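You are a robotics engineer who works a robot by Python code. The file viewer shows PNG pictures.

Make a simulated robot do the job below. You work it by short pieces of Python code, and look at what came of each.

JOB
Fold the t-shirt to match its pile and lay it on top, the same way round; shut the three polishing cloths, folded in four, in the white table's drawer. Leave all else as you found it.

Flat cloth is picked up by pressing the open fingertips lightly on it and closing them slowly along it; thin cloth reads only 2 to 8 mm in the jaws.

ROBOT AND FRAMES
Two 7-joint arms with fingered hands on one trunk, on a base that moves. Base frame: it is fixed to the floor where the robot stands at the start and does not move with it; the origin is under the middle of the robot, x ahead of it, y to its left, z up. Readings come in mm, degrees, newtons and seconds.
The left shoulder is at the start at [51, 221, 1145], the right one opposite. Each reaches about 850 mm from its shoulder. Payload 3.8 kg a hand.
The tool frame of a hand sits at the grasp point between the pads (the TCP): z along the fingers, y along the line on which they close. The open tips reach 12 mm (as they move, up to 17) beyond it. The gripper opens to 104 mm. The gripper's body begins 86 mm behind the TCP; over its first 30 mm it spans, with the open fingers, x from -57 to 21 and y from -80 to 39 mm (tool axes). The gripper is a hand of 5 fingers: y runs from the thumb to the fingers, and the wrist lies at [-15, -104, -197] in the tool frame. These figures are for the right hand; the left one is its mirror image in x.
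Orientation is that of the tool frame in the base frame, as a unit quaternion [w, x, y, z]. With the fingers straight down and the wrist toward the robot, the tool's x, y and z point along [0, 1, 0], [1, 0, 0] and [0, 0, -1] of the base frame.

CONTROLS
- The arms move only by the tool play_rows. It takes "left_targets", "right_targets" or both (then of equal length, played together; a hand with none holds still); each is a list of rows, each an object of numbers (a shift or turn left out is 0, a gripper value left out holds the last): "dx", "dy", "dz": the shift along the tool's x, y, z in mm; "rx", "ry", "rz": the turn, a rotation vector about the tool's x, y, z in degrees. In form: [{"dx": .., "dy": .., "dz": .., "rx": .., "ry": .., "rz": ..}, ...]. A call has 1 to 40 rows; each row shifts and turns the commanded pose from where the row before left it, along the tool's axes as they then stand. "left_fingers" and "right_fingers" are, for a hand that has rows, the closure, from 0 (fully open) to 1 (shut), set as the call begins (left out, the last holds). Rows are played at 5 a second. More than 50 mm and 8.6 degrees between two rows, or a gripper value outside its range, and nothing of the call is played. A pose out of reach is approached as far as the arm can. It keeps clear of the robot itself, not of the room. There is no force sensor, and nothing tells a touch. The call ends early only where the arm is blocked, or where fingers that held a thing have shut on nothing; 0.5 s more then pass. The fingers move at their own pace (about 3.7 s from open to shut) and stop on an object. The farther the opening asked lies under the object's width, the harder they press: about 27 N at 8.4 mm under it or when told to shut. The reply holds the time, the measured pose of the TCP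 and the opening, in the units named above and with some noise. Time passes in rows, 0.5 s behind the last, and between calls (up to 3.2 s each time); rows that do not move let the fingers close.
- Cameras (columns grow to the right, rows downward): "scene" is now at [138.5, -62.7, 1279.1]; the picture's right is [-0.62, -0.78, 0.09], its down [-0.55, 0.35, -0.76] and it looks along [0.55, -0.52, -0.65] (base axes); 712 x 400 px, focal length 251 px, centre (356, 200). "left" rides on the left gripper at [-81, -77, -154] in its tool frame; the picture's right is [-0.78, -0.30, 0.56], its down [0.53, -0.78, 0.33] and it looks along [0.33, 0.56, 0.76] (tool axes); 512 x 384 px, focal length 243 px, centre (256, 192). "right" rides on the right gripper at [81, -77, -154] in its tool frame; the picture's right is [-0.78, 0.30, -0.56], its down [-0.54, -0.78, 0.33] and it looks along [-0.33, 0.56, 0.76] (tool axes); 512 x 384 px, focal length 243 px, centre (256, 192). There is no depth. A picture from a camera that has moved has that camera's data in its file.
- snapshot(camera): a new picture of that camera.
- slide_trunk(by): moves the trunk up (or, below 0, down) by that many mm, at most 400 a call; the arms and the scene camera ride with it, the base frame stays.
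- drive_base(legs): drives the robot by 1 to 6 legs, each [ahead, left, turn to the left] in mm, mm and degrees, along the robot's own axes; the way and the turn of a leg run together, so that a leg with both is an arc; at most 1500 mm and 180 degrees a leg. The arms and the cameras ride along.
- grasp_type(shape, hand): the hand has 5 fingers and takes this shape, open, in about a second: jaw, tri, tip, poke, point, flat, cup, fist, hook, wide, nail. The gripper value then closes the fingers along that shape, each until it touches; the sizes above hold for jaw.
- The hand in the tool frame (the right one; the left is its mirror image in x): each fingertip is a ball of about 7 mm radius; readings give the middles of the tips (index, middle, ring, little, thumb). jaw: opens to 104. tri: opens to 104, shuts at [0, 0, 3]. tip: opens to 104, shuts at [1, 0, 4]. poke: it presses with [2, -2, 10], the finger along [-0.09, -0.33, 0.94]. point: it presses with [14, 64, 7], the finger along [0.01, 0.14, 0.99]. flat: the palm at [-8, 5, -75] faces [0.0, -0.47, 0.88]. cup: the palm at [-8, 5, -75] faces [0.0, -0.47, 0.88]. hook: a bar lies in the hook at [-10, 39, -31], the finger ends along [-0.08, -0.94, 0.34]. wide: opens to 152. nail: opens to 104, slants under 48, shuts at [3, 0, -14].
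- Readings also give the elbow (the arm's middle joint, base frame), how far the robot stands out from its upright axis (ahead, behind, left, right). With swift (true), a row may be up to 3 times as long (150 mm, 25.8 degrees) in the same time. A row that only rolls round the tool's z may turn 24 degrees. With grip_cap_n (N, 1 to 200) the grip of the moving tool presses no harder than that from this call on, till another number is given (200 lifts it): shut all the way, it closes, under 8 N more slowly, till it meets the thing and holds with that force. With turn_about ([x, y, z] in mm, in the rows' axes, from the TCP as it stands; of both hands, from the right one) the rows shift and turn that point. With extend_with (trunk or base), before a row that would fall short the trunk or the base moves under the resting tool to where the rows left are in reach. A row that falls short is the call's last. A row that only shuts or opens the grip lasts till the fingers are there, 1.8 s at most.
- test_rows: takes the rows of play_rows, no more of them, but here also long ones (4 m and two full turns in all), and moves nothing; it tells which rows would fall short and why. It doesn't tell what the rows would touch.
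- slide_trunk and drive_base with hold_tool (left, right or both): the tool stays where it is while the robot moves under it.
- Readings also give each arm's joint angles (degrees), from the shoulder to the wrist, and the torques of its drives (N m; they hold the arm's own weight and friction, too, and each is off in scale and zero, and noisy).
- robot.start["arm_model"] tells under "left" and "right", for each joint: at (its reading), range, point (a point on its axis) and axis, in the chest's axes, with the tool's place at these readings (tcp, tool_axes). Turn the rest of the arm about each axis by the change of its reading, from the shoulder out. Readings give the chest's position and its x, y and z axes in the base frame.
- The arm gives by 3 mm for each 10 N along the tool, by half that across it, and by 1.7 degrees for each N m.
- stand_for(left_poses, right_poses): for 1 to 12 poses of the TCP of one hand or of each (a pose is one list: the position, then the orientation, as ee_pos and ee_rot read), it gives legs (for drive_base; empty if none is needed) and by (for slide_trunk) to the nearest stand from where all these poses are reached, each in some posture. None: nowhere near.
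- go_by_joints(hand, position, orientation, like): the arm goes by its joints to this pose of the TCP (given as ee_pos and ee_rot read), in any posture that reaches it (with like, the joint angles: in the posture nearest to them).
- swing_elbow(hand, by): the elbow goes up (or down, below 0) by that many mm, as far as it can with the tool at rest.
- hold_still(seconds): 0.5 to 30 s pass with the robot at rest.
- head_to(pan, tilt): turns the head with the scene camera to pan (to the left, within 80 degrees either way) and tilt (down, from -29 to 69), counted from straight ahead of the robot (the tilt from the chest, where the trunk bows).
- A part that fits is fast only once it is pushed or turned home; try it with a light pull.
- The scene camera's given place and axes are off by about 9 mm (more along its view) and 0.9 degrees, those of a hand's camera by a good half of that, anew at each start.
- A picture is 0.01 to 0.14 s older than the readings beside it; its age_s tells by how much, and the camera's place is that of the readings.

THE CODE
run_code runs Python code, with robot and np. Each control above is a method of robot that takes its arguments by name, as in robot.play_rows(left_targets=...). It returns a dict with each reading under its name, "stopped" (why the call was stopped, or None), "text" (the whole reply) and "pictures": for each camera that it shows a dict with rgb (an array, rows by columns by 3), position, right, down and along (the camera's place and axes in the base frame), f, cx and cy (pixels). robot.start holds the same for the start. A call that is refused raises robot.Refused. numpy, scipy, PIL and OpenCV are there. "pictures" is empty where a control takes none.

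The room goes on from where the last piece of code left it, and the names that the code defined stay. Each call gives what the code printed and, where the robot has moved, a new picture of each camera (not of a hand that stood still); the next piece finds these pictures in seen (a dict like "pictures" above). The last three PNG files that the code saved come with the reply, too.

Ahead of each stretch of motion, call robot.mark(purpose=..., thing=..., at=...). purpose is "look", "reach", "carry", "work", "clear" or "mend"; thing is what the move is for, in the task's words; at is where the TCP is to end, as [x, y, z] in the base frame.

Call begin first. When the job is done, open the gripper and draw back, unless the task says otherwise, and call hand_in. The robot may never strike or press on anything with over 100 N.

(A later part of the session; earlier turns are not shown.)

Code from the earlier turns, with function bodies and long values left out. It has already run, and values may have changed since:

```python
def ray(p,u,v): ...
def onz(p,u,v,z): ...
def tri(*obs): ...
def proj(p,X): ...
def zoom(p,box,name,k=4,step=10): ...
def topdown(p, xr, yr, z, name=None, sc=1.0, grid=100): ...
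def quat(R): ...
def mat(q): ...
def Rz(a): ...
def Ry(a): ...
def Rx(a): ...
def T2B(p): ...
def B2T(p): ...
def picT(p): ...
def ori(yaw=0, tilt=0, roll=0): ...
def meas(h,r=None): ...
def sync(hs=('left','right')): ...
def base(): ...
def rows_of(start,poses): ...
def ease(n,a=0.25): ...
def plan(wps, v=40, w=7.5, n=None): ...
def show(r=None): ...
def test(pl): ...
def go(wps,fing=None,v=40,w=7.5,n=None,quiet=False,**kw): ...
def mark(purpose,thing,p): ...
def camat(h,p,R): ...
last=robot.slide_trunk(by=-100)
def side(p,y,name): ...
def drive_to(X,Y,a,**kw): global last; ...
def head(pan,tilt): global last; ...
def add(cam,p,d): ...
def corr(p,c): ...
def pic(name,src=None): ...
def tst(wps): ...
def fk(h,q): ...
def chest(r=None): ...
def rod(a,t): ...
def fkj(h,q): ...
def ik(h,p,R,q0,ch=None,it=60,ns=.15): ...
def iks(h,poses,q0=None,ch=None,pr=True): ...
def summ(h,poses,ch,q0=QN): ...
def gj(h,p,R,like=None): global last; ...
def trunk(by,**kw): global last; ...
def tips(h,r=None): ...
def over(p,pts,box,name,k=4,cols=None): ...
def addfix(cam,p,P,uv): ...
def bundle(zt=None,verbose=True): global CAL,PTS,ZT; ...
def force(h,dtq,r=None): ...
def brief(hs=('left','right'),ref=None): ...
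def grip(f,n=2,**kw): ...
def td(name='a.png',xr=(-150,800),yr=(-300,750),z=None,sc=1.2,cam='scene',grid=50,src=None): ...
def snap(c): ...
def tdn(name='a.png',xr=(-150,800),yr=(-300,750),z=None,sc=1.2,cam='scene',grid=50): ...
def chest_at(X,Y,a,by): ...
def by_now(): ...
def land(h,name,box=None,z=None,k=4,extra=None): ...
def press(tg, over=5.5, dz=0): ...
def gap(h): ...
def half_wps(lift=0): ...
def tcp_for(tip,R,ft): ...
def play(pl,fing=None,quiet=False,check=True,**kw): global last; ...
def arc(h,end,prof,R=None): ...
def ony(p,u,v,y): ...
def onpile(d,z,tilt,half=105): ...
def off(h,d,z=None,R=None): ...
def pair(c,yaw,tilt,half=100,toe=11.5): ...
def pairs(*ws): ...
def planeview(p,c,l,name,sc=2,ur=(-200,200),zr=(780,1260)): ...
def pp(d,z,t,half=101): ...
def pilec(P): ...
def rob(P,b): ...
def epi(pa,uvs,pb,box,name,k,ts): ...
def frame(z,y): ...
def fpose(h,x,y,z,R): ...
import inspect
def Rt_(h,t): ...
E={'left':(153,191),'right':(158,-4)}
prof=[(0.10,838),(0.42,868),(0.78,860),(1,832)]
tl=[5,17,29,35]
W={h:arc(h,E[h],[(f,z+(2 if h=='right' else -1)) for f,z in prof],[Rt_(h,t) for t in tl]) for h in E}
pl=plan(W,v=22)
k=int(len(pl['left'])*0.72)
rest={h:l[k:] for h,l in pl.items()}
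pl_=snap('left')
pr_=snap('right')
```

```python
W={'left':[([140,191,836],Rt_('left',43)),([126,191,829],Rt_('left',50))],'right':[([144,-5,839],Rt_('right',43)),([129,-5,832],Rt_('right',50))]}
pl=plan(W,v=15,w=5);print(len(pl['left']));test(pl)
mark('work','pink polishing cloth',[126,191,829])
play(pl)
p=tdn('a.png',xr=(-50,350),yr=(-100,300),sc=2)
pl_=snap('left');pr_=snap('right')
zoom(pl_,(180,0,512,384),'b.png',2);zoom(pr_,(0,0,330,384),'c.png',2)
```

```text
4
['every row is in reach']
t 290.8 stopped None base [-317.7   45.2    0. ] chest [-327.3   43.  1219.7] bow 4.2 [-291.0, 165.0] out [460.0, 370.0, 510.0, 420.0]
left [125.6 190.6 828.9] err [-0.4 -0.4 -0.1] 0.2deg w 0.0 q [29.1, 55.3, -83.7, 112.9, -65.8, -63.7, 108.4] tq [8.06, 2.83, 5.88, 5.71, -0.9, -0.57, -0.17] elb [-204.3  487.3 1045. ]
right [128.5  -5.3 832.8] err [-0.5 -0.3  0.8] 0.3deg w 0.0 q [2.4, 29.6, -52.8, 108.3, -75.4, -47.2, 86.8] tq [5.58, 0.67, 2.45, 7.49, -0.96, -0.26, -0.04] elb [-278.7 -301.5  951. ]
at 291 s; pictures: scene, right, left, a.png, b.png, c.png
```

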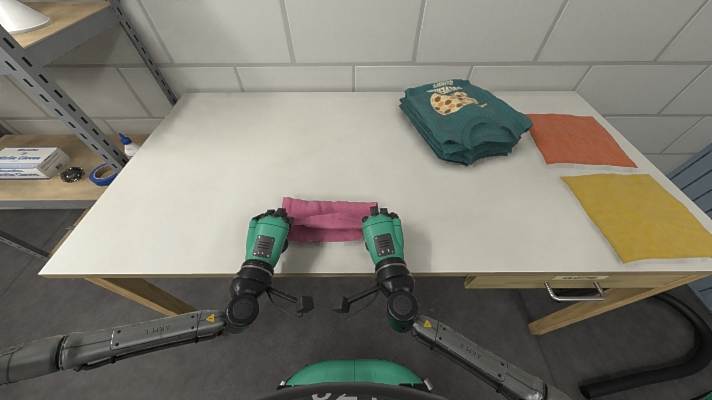

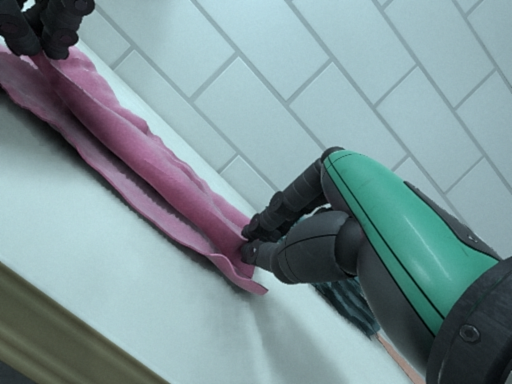

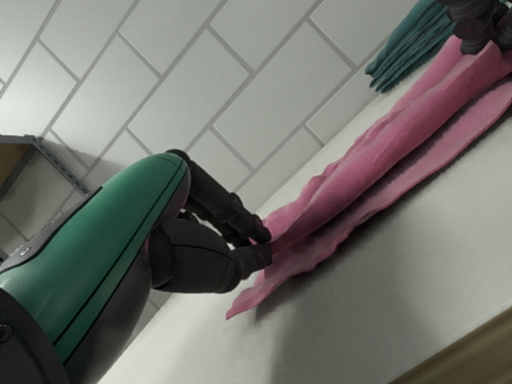

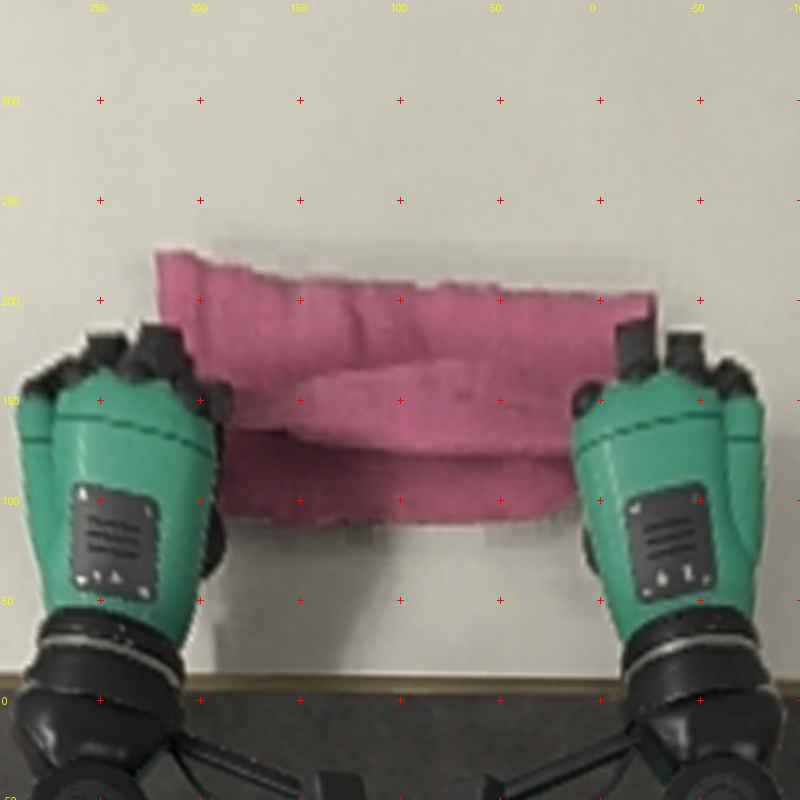

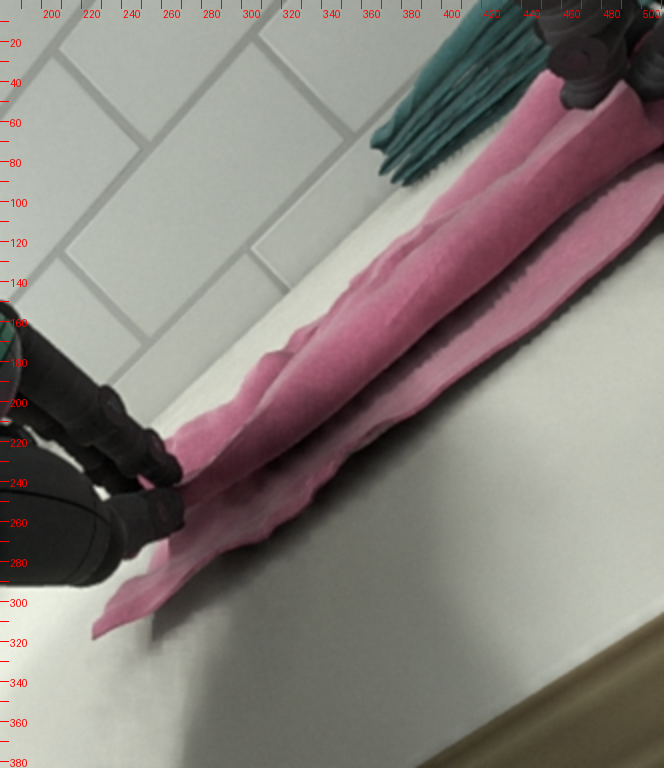

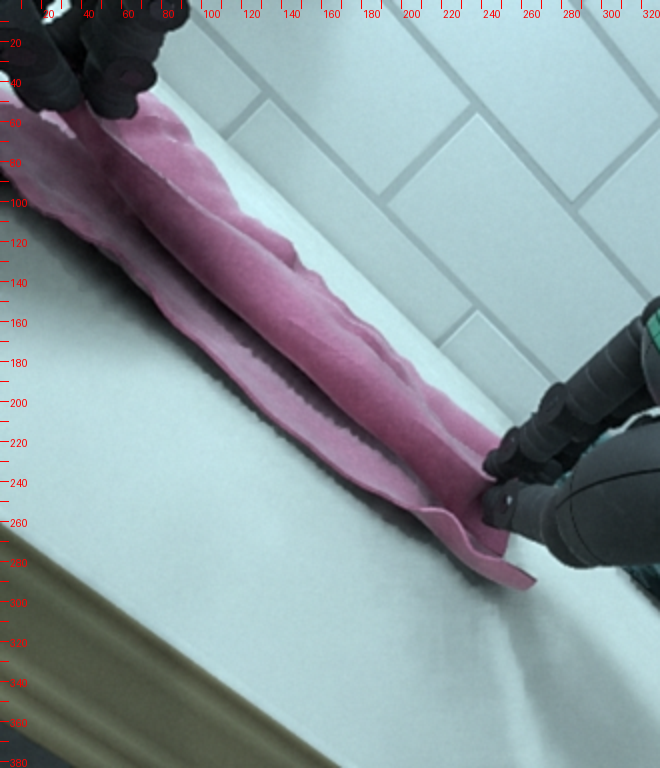

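```python
W={'left':[([120,197,840],Rt_('left',50))],'right':[([129,-11,843],Rt_('right',50))]}
go(W,n=4)
p=tdn('a.png',xr=(-50,350),yr=(-100,300),sc=2)
pl_=snap('left');pr_=snap('right')
zoom(pl_,(180,0,512,384),'b.png',2);zoom(pr_,(0,0,330,384),'c.png',2)
```

```text
t 292.1 stopped None base [-317.7   45.2    0. ] chest [-327.3   43.  1219.7] bow 4.2 [-291.0, 165.0] out [460.0, 370.0, 520.0, 420.0]
left [120.  195.3 840.3] err [ 0.  -1.7  0.3] 0.3deg w 0.0 q [28.8, 57.6, -83.3, 116.1, -65.2, -63.8, 107.6] tq [6.9, 7.04, 6.04, 3.19, -0.69, -1.37, -0.22] elb [-208.3  495.6 1054.2]
right [128.5 -10.2 843.6] err [-0.5  0.8  0.6] 0.6deg w 0.0 q [2.0, 30.9, -51.8, 111.0, -73.1, -46.9, 84.9] tq [6.11, 2.52, 4.62, 6.46, -1.0, -1.12, -0.24] elb [-280.  -307.9  954. ]
at 292 s; pictures: scene, right, left, a.png, b.png, c.png
```

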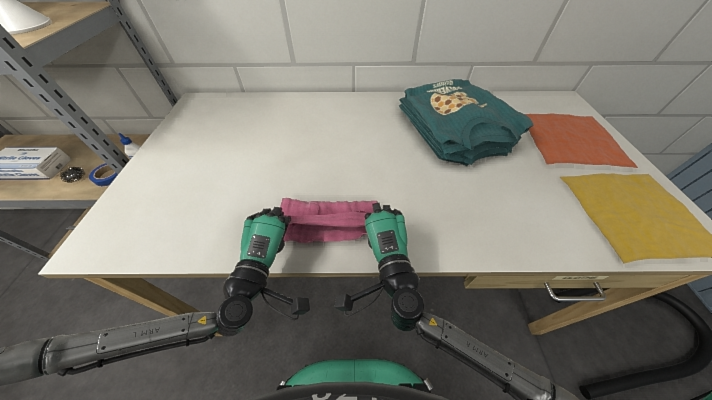

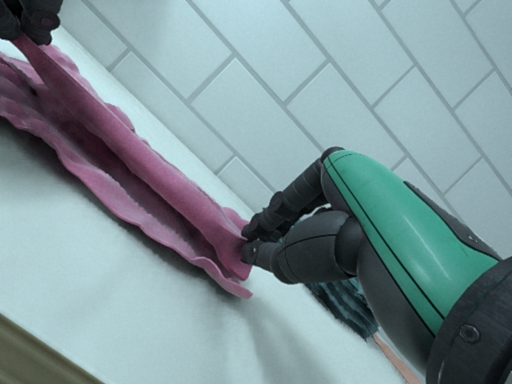

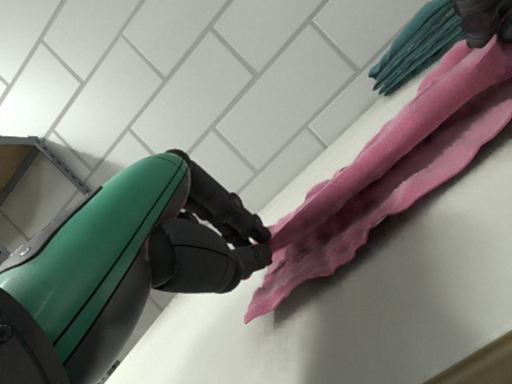

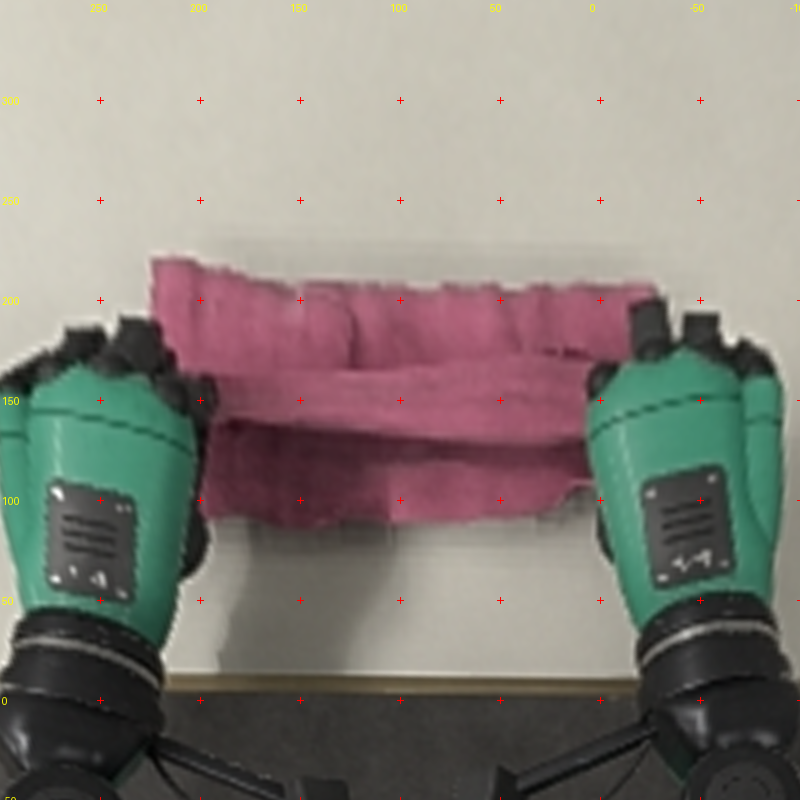

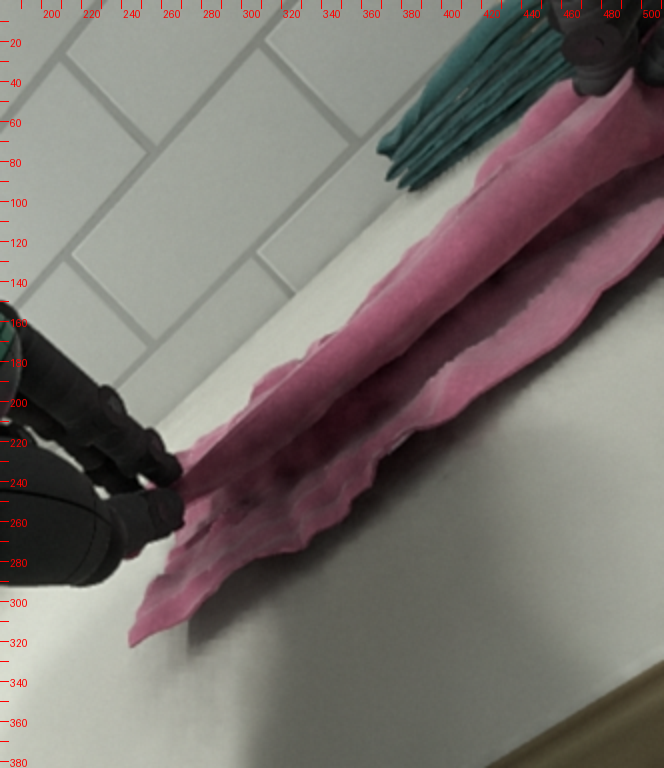

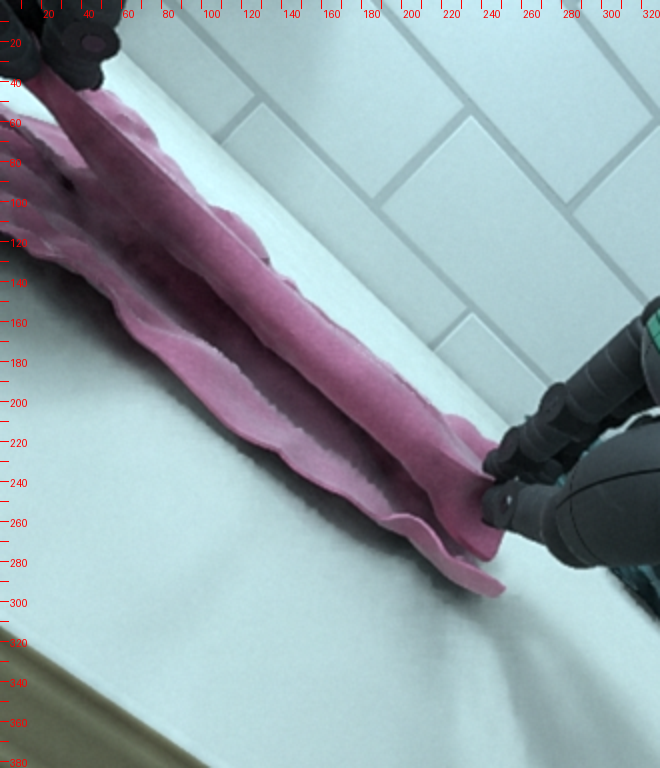

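```python
mark('clear','pink polishing cloth',[112,195,839])
W={'left':[([112,194,838],Rt_('left',48))],'right':[([119,-9,841],Rt_('right',48))]}
go(W,n=5,fing={'left':0.72,'right':0.72})
p=tdn('a.png',xr=(-50,350),yr=(-100,300),sc=2)
pl_=snap('left');pr_=snap('right')
zoom(pl_,(180,0,512,384),'b.png',2);zoom(pr_,(0,0,330,384),'c.png',2)
```

```text
t 293.5 stopped None base [-317.7   45.2    0. ] chest [-327.3   42.9 1219.7] bow 4.2 [-291.0, 165.0] out [470.0, 370.0, 520.0, 420.0]
left [111.7 194.  837.8] err [-0.3 -0.  -0.2] 0.4deg w 29.9 q [28.2, 58.1, -83.3, 117.6, -63.5, -64.0, 106.1] tq [6.89, 4.49, 5.75, 5.32, -1.07, -0.47, -0.03] elb [-211.7  496.9 1055.1]
right [119.  -10.2 841.8] err [ 0.  -1.2  0.8] 0.3deg w 30.6 q [0.7, 31.1, -51.8, 112.6, -71.2, -47.8, 82.6] tq [5.54, 0.04, 2.44, 7.19, -1.04, -0.09, -0.02] elb [-285.9 -309.5  954. ]
at 294 s; pictures: scene, right, left, a.png, b.png, c.png
```

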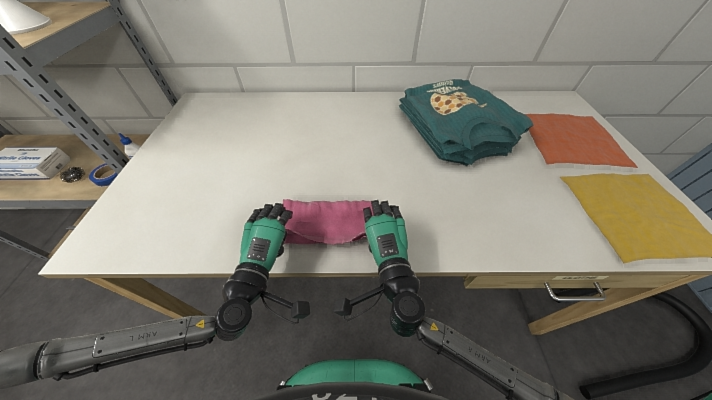

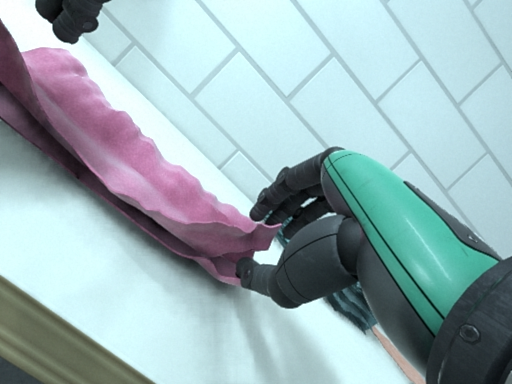

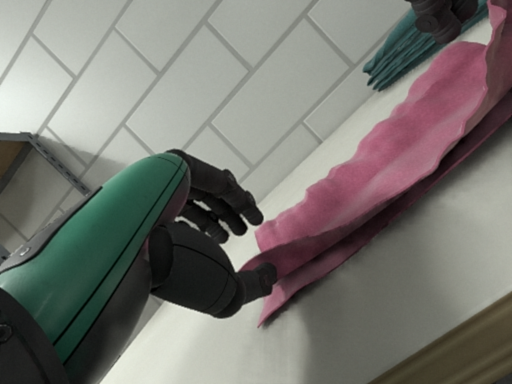

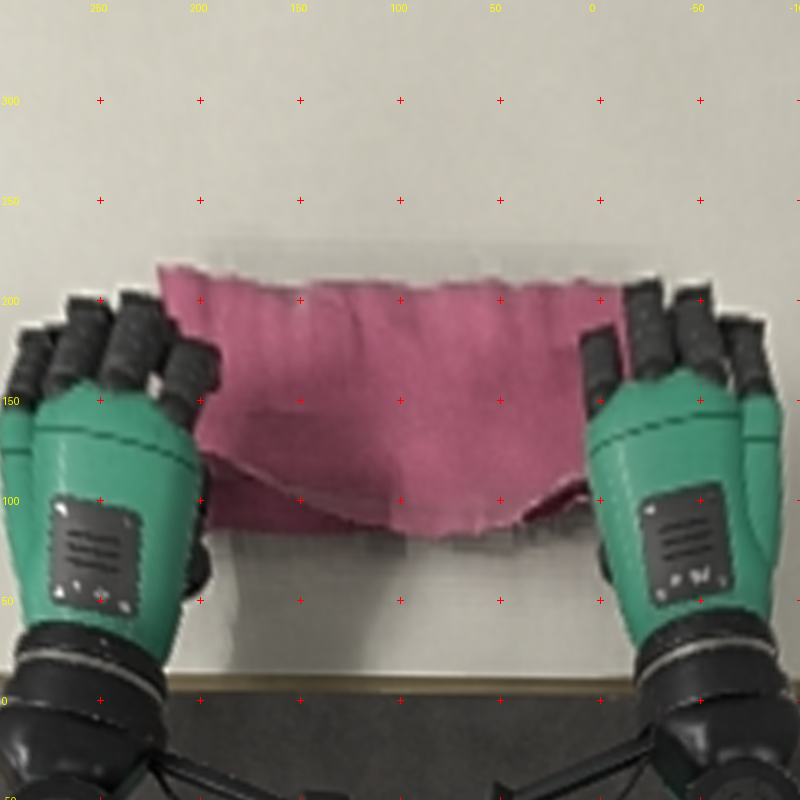

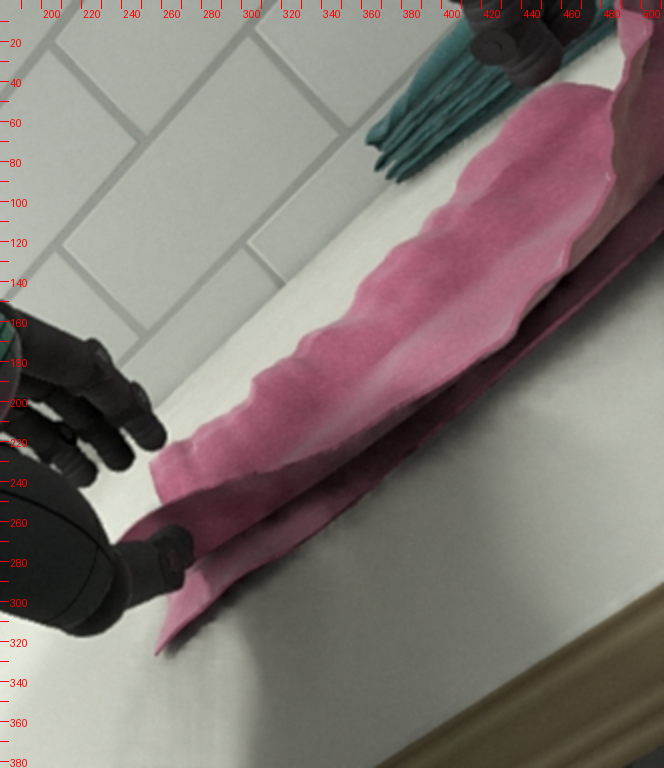

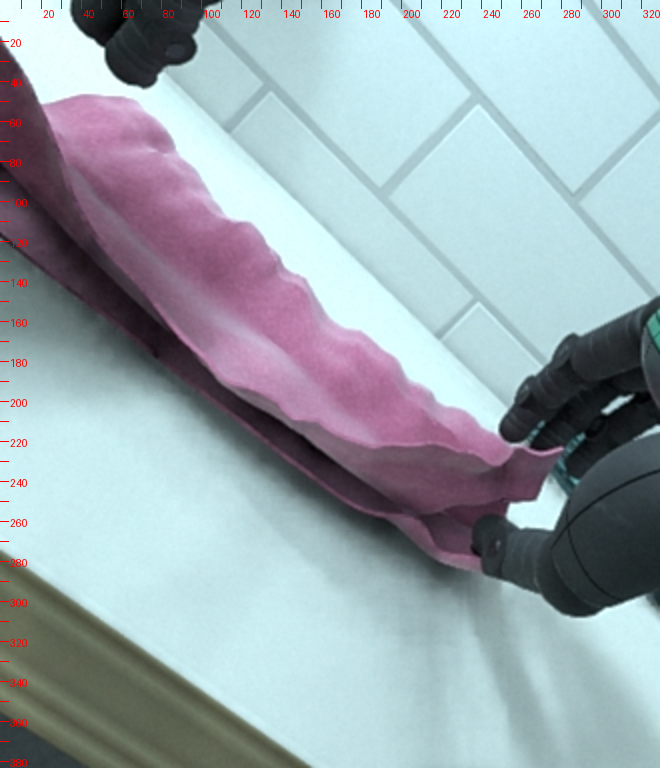

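```python
W={'left':[([85,195,839],Rt_('left',46)),([52,200,852],Rt_('left',40))],'right':[([90,-10,841],Rt_('right',46)),([55,-14,852],Rt_('right',40))]}
mark('clear','pink polishing cloth',[52,200,852])
go(W,v=15)
p=tdn('a.png',xr=(-50,350),yr=(-100,300),sc=2)
pl_=snap('left');pr_=snap('right')
zoom(pl_,(180,0,512,384),'b.png',2);zoom(pr_,(0,0,330,384),'c.png',2)
```

```text
t 295.2 stopped None base [-317.7   45.2    0. ] chest [-327.2   43.1 1219.4] bow 4.2 [-291.0, 165.0] out [410.0, 370.0, 540.0, 440.0]
left [ 51.2 200.2 851.1] err [-0.8  0.2 -0.9] 0.2deg w 29.9 q [26.0, 66.6, -85.5, 131.5, -56.3, -66.4, 100.3] tq [5.86, 4.7, 5.45, 6.31, -1.05, -0.3, -0.22] elb [-232.1  520.5 1084.9]
right [ 54.7 -14.5 853. ] err [-0.3 -0.5  1. ] 0.2deg w 30.6 q [-6.4, 36.5, -52.8, 126.3, -61.1, -54.0, 71.6] tq [3.27, 1.51, 1.89, 7.24, -1.1, 0.21, 0.03] elb [-316.1 -332.6  969. ]
at 295 s; pictures: scene, right, left, a.png, b.png, c.png
```

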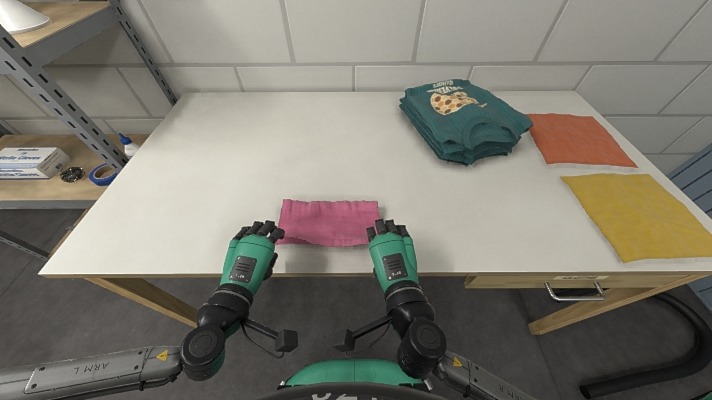

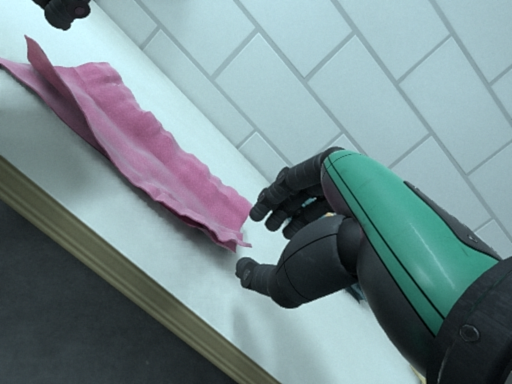

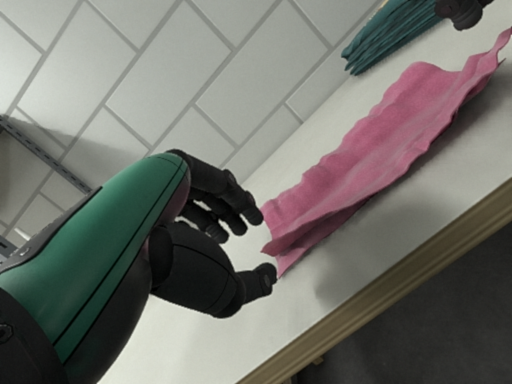

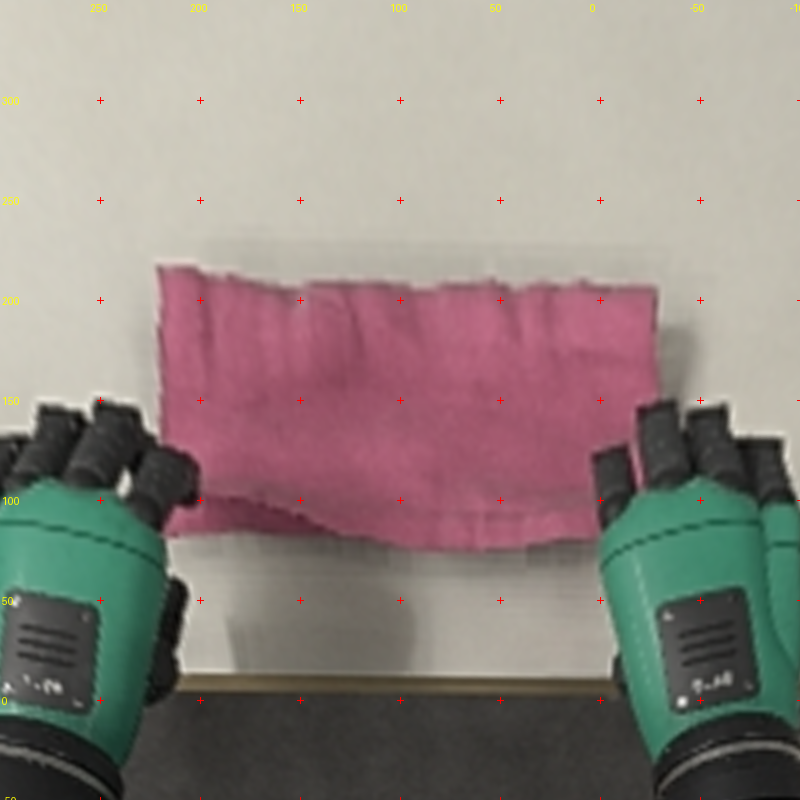

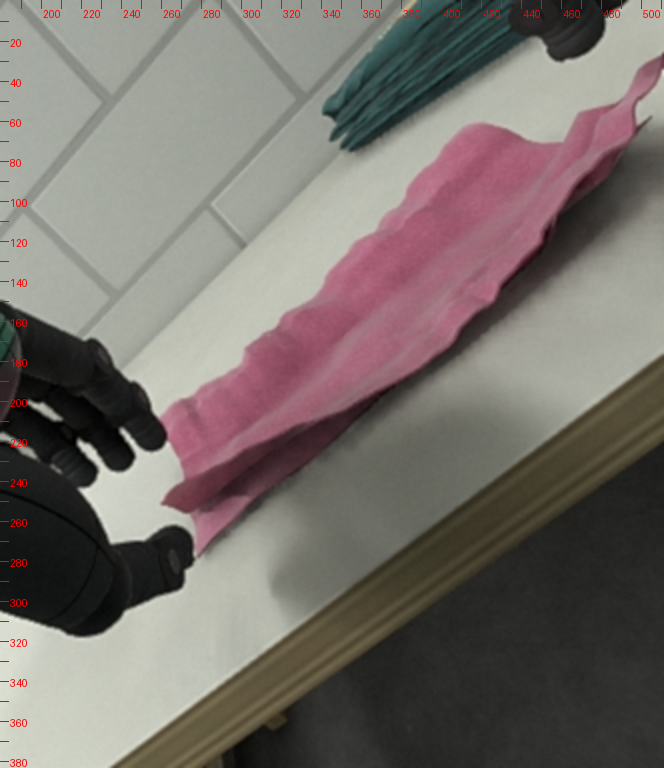

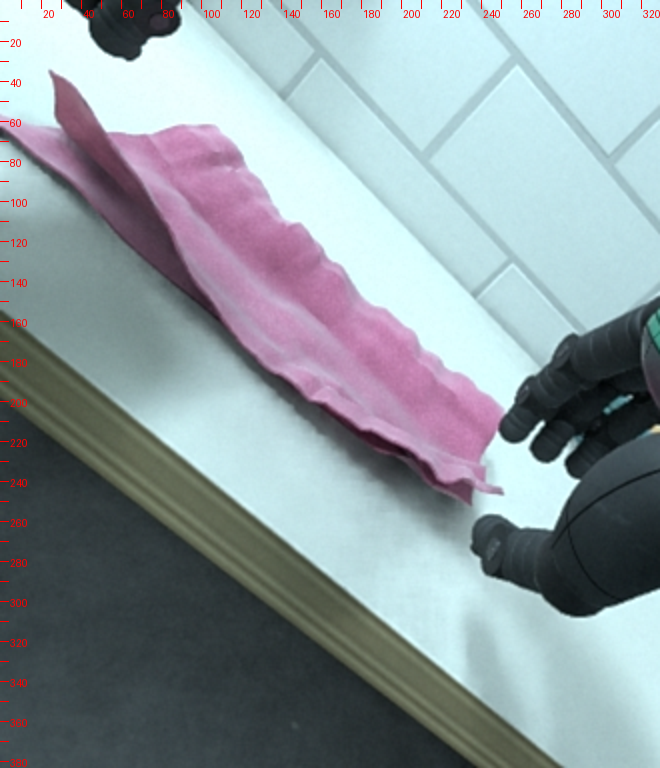

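```python
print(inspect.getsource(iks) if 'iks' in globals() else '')
print(robot.start['arm_model']['left'].keys() if isinstance(robot.start['arm_model']['left'],dict) else '')
am=robot.start['arm_model']['left']
try: print([j['range'] for j in am['joints']])
except Exception as e: print(am)
qL=np.array(last['left_joints']) if 'left_joints' in last else None
print([k for k in last.keys()])
```

```text
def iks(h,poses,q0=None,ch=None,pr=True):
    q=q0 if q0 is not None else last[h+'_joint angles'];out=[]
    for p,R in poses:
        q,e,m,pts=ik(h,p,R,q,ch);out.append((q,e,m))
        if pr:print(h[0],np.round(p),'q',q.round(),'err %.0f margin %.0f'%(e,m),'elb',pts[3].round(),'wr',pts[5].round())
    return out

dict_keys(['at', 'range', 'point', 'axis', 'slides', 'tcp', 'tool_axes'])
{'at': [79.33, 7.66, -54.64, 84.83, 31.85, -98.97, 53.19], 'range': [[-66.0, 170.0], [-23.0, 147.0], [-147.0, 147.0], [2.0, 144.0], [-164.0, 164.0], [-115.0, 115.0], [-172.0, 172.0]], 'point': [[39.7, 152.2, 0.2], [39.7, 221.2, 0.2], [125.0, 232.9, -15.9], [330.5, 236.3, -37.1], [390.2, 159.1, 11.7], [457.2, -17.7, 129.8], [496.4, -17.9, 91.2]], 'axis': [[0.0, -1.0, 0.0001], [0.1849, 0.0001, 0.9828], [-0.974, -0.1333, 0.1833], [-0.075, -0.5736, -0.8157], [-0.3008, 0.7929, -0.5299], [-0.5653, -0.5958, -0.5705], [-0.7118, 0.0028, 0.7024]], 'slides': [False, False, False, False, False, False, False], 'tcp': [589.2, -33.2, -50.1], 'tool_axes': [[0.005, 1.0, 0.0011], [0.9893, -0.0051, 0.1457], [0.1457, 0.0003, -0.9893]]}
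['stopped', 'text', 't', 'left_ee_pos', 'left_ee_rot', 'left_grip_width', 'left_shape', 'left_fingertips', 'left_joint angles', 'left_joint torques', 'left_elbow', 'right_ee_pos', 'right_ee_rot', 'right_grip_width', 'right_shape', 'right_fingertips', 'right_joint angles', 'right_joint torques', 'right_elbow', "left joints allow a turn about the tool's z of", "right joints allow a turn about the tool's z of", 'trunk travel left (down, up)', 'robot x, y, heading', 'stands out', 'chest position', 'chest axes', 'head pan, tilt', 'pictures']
at 295 s; pictures: none, as the robot has not moved
```

```python
PL=[([70,170,900],ori(-40,20)),([143,5,870],ori(-90,0)),([143,5,810],ori(-90,0)),([143,95,872],ori(-90,25)),([143,188,842],ori(-90,48)),([143,250,855],ori(-90,42))]
_=iks('left',[(np.array(p,float),R) for p,R in PL])
PR=[([90,-200,930],ori(0,15)),([160,-585,880],ori(0,0)),([160,-585,810],ori(0,0)),([160,-400,810],ori(0,0)),([160,-200,810],ori(0,0)),([160,0,810],ori(0,0))]
_=iks('right',[(np.array(p,float),R) for p,R in PR])
pl=plan({'left':PL});print(len(pl['left']));test(pl)
pl=plan({'right':PR});print(len(pl['right']));test(pl)
```

```text
l [ 70. 170. 900.] q [ 47.  78. -77. 135.  15. -25.  53.] err 0 margin 9 elb [-223.  544. 1157.] wr [ -47.  288. 1050.]
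l [143.   5. 870.] q [ 71.  27. -83.  86.  92. -54. -40.] err 0 margin 50 elb [ -36.  372. 1111.] wr [ 158.  109. 1067.]
l [143.   5. 810.] q [ 60.  24. -77.  79.  86. -54. -46.] err 0 margin 47 elb [ -53.  355. 1065.] wr [ 158.  109. 1007.]
l [143.  95. 872.] q [ 40.  39. -48.  87. 109. -61. -74.] err 0 margin 54 elb [-130.  430. 1032.] wr [ 158.  273. 1007.]
l [143. 188. 842.] q [  28.   29.  -21.   60.  120.  -87. -102.] err 0 margin 28 elb [-158.  397.  989.] wr [158. 404. 896.]
l [143. 250. 855.] q [  29.   36.  -19.   61.  119.  -91. -100.] err 0 margin 24 elb [-161.  426. 1007.] wr [158. 460. 932.]
r [  90. -200.  930.] q [ -7.  79. -16. 142.  13. -58.  72.] err 0 margin 2 elb [-273. -462. 1147.] wr [ -62. -215. 1094.]
r [ 160. -585.  880.] q [-53. 120.  -5.  62.  18.  27. 103.] err 0 margin 13 elb [-152. -433. 1270.] wr [  55. -600. 1077.]
r [ 160. -585.  810.] q [-66. 123.   3.  54.  39.  28.  89.] err 77 margin 0 elb [-129. -423. 1243.] wr [  75. -600. 1053.]
r [ 160. -400.  810.] q [-56. 116.  11.  94.  33.  -9.  83.] err 0 margin 10 elb [-157. -437. 1258.] wr [  55. -415. 1007.]
r [ 160. -200.  810.] q [-66. 135.  26. 110.  23. -35. 111.] err 3 margin 0 elb [ -75. -375. 1265.] wr [  56. -215. 1009.]
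r [160.   0. 810.] q [-66. 147.  45. 108.  37. -55. 117.] err 168 margin 0 elb [ -40. -320. 1284.] wr [  94.  -89. 1091.]
28
['every row is in reach']
42
['every row is in reach']
at 295 s; pictures: scene
```

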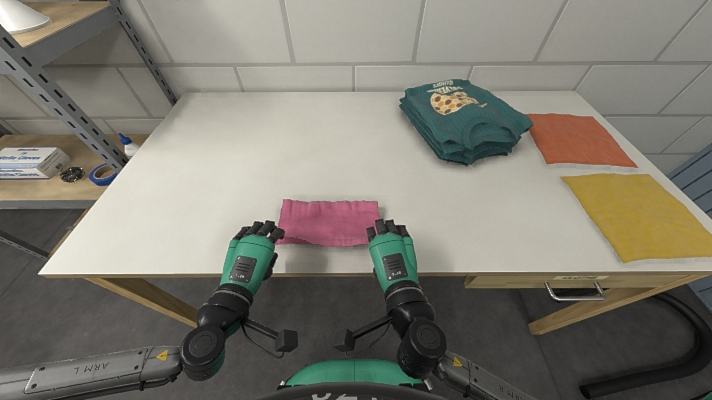

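```python
sync()
W={'left':[([95,165,900],ori(-38,22)),([143,30,885],ori(-82,3)),([143,6,852],ori(-90,0))],
   'right':[([105,-130,915],ori(6,22)),([155,-480,915],ori(0,4)),([160,-575,885],ori(0,0))]}
pl=plan(W,v=42);print(len(pl['left']))
mark('reach','pink polishing cloth',[143,6,810])
play(pl,fing={'left':0.62,'right':0.0})
p=tdn('a.png',xr=(-50,400),yr=(-900,300),sc=1)
land('left','b.png',z=ZT+8)
pr_=snap('right');topdown(pr_,(-50,400),(-900,-450),ZT+3,'c.png',2,50)
```

```text
20
t 299.7 stopped None base [-317.7   45.2    0. ] chest [-327.4   42.7 1219.5] bow 4.2 [-291.0, 165.0] out [550.0, 370.0, 400.0, 680.0]
left [143.4   5.7 852.4] err [ 0.4 -0.3  0.4] 0.2deg w 40.1 q [83.4, 25.9, -103.1, 84.2, 107.9, -41.4, -44.4] tq [14.81, -1.23, 9.67, 0.52, 0.41, 0.42, -0.16] elb [ -18.4  365.4 1158.9]
right [ 160.  -575.6  882.8] err [-0.  -0.6 -2.2] 0.3deg w 98.9 q [-51.7, 126.9, -15.0, 65.6, 39.2, 28.1, 91.9] tq [11.79, 8.69, 2.41, -5.04, 0.38, -0.02, 0.0] elb [-131.7 -415.9 1288. ]
at 300 s; pictures: scene, right, left, a.png, b.png, c.png
```

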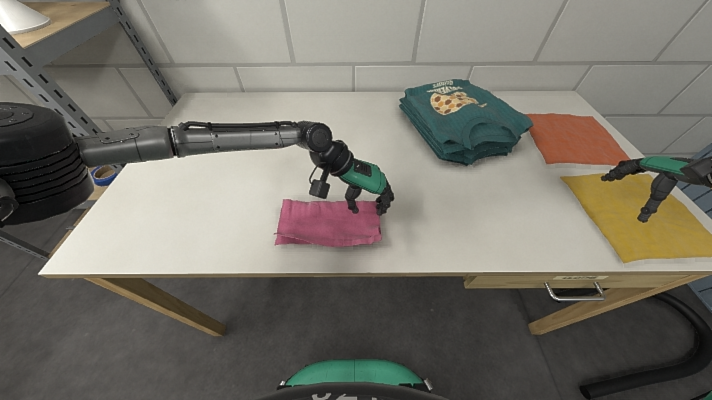

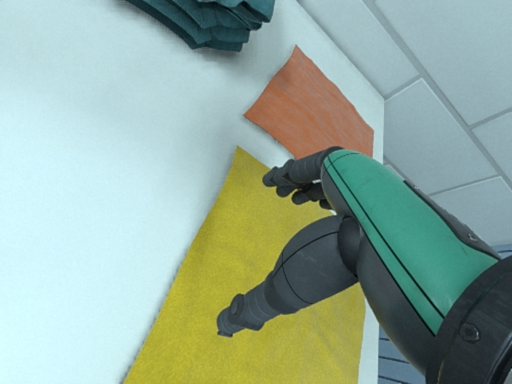

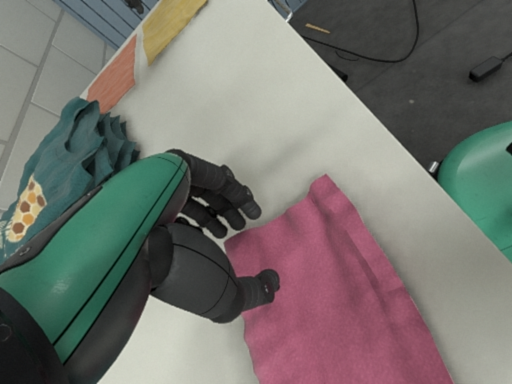

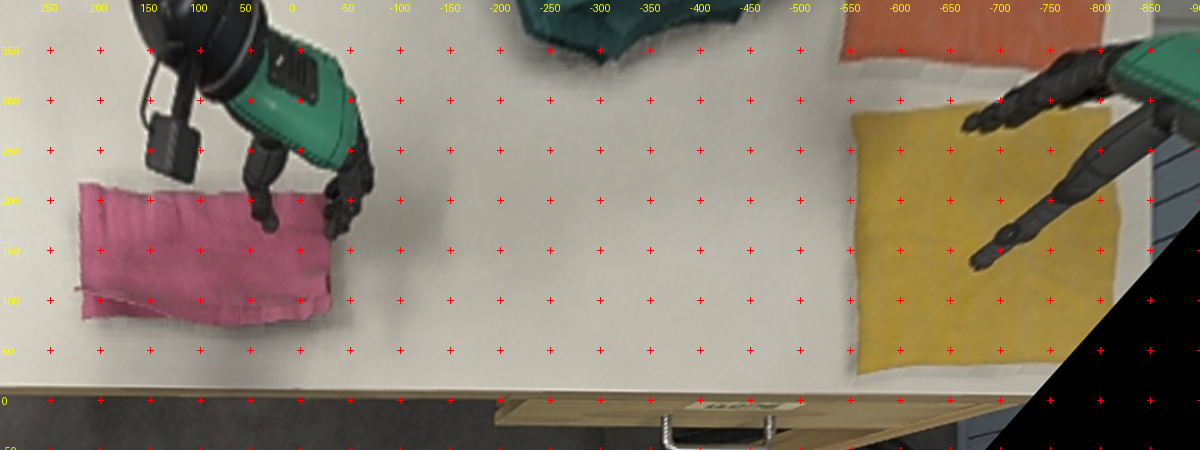

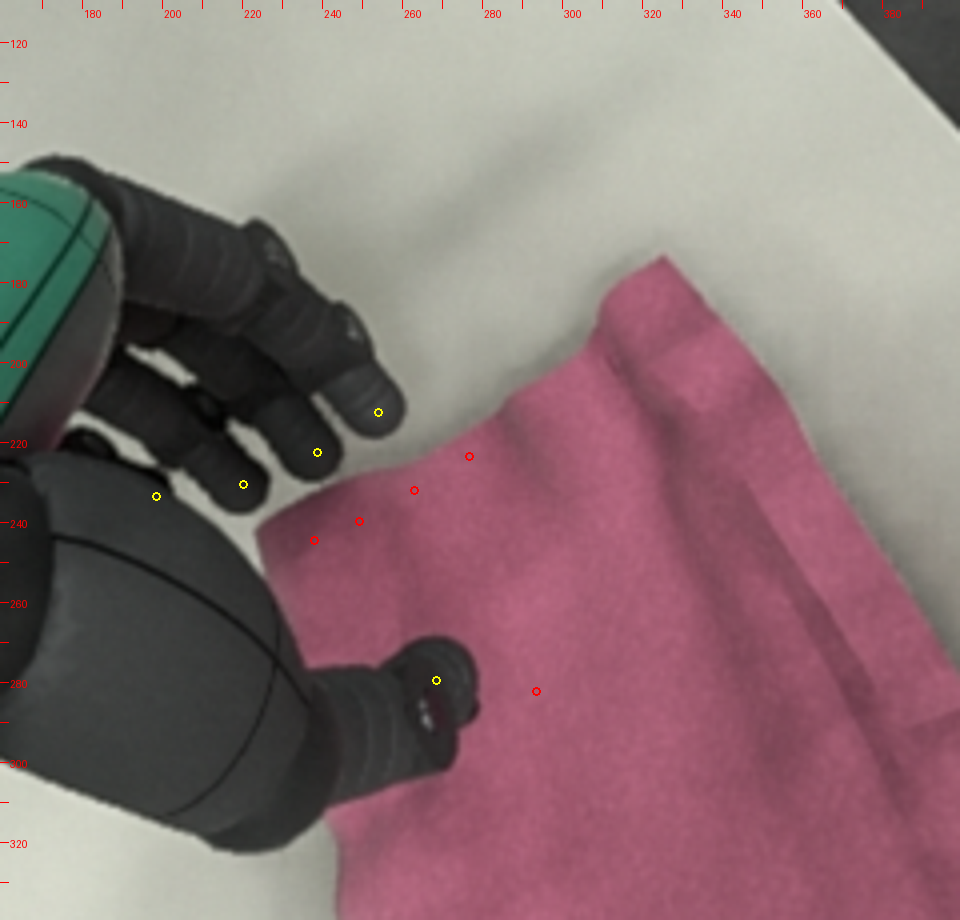

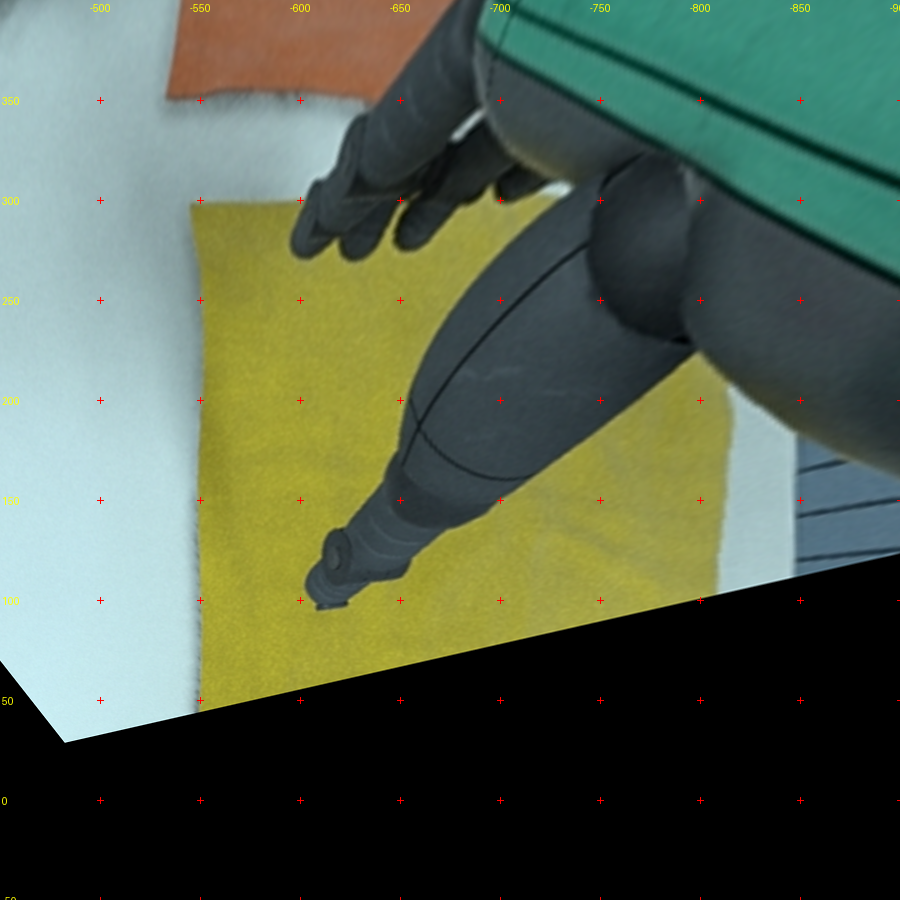

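```python
press({'left':(140,7,ori(-90,0))},over=5,dz=1)
grip({'left':1.0},n=9,grip_cap_n=10)
print(gap('left'));brief(['left'])
mark('work','pink polishing cloth',[143,188,842])
go({'left':[([140,14,828],ori(-90,2)),([141,38,852],ori(-90,10))]},v=14,quiet=True)
p=tdn('a.png',xr=(-50,350),yr=(-100,300),sc=2)
zoom(snap('left'),(160,110,420,384),'b.png',3)
zoom(p,(260,160,420,270),'c.png',6)
```

```text
pressed by {'left': np.float64(4.8)} {'left': np.float64(812.3)}
([18.0, 18.1], 15.3)
l [141.    4.  813.2] err [ 1.  -3.   6.1] w 0.0 tq [11.25, 0.54, 3.49, -0.08, -0.56, -0.38, -0.22] tipz [5.1, 4.3, 0.8, -12.5, 4.7]
at 307 s; pictures: scene, left, a.png, b.png, c.png
```

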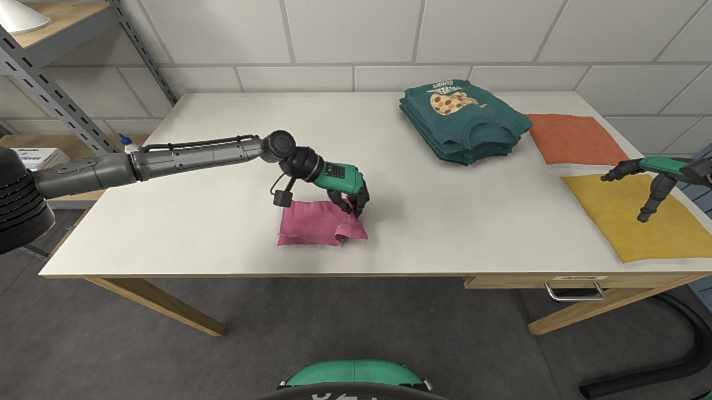

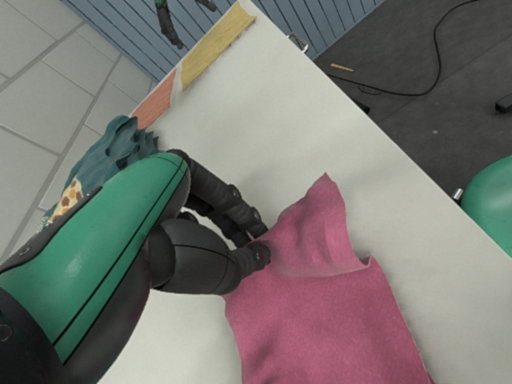

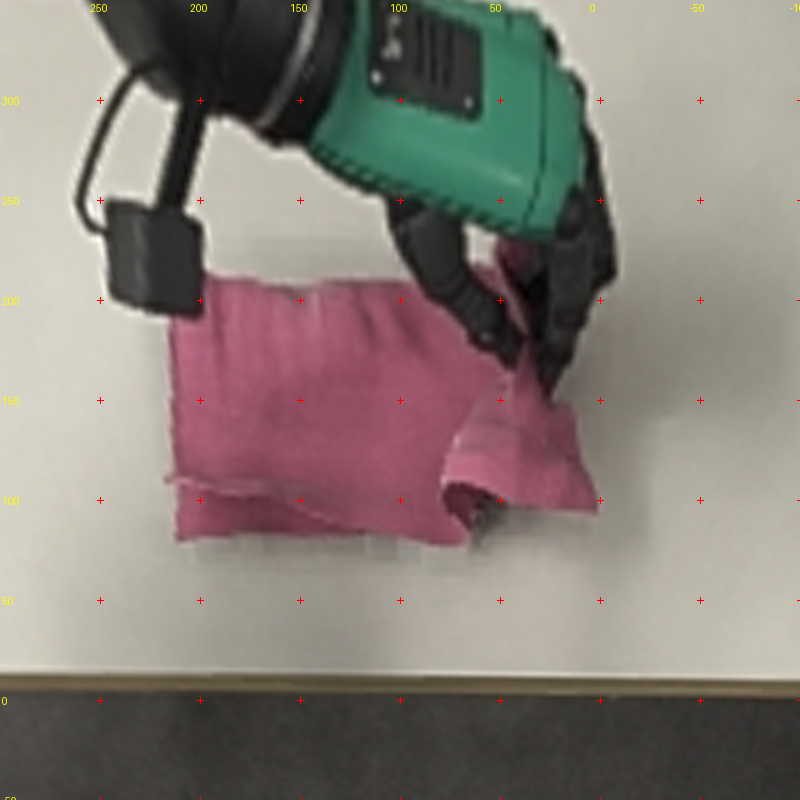

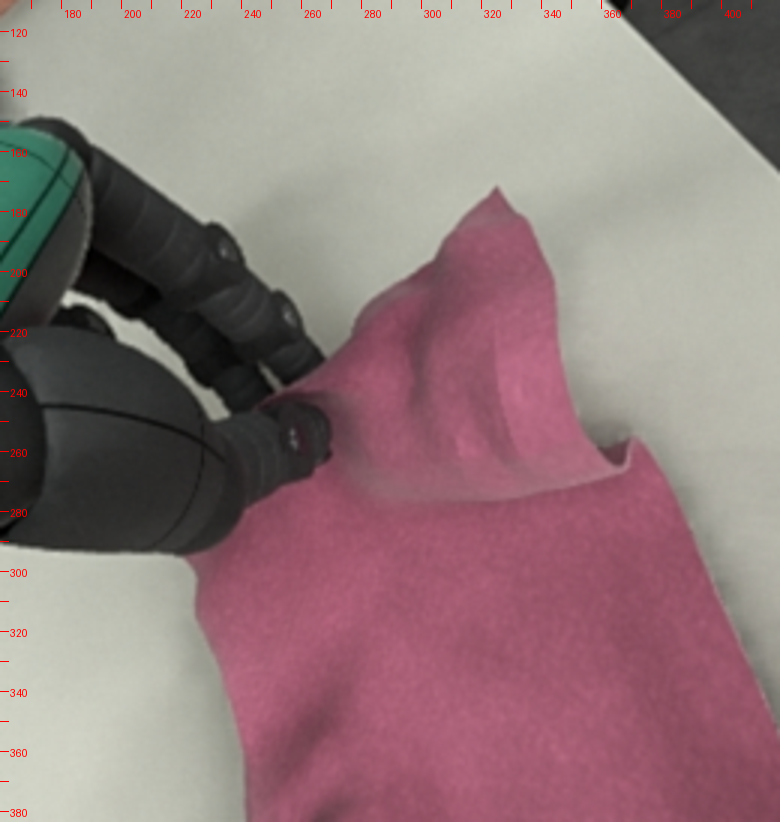

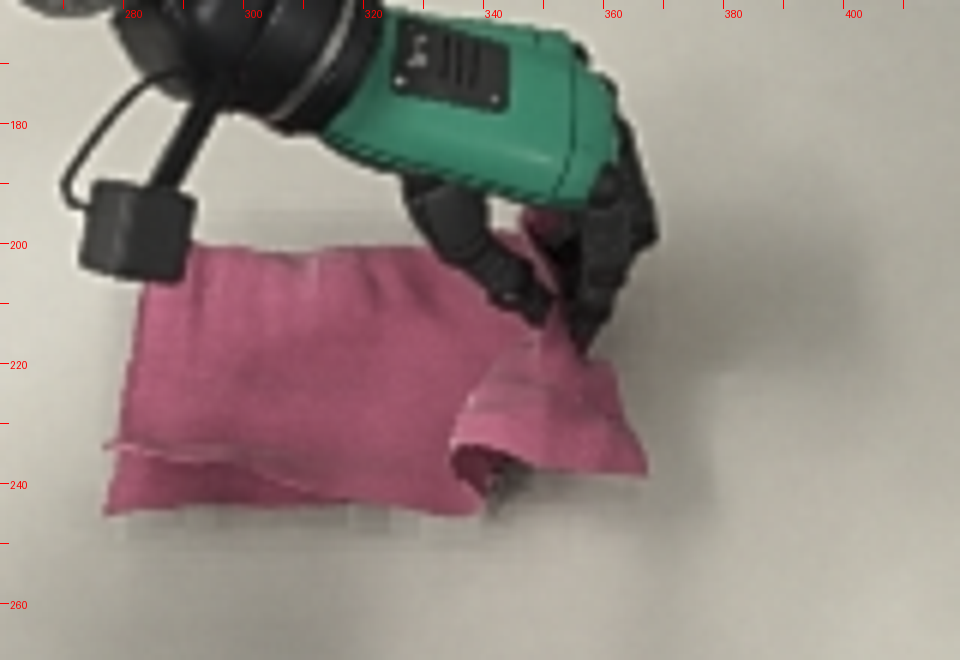

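```python
go({'left':[([141,62,888],ori(-93,22)),([142,112,900],ori(-96,36))]},v=20,quiet=True)
p=tdn('a.png',xr=(-50,350),yr=(-100,300),sc=2)
zoom(snap('left'),(160,110,460,384),'b.png',3)
zoom(p,(260,160,420,270),'c.png',6)
```

```text
at 309 s; pictures: scene, left, a.png, b.png, c.png
```

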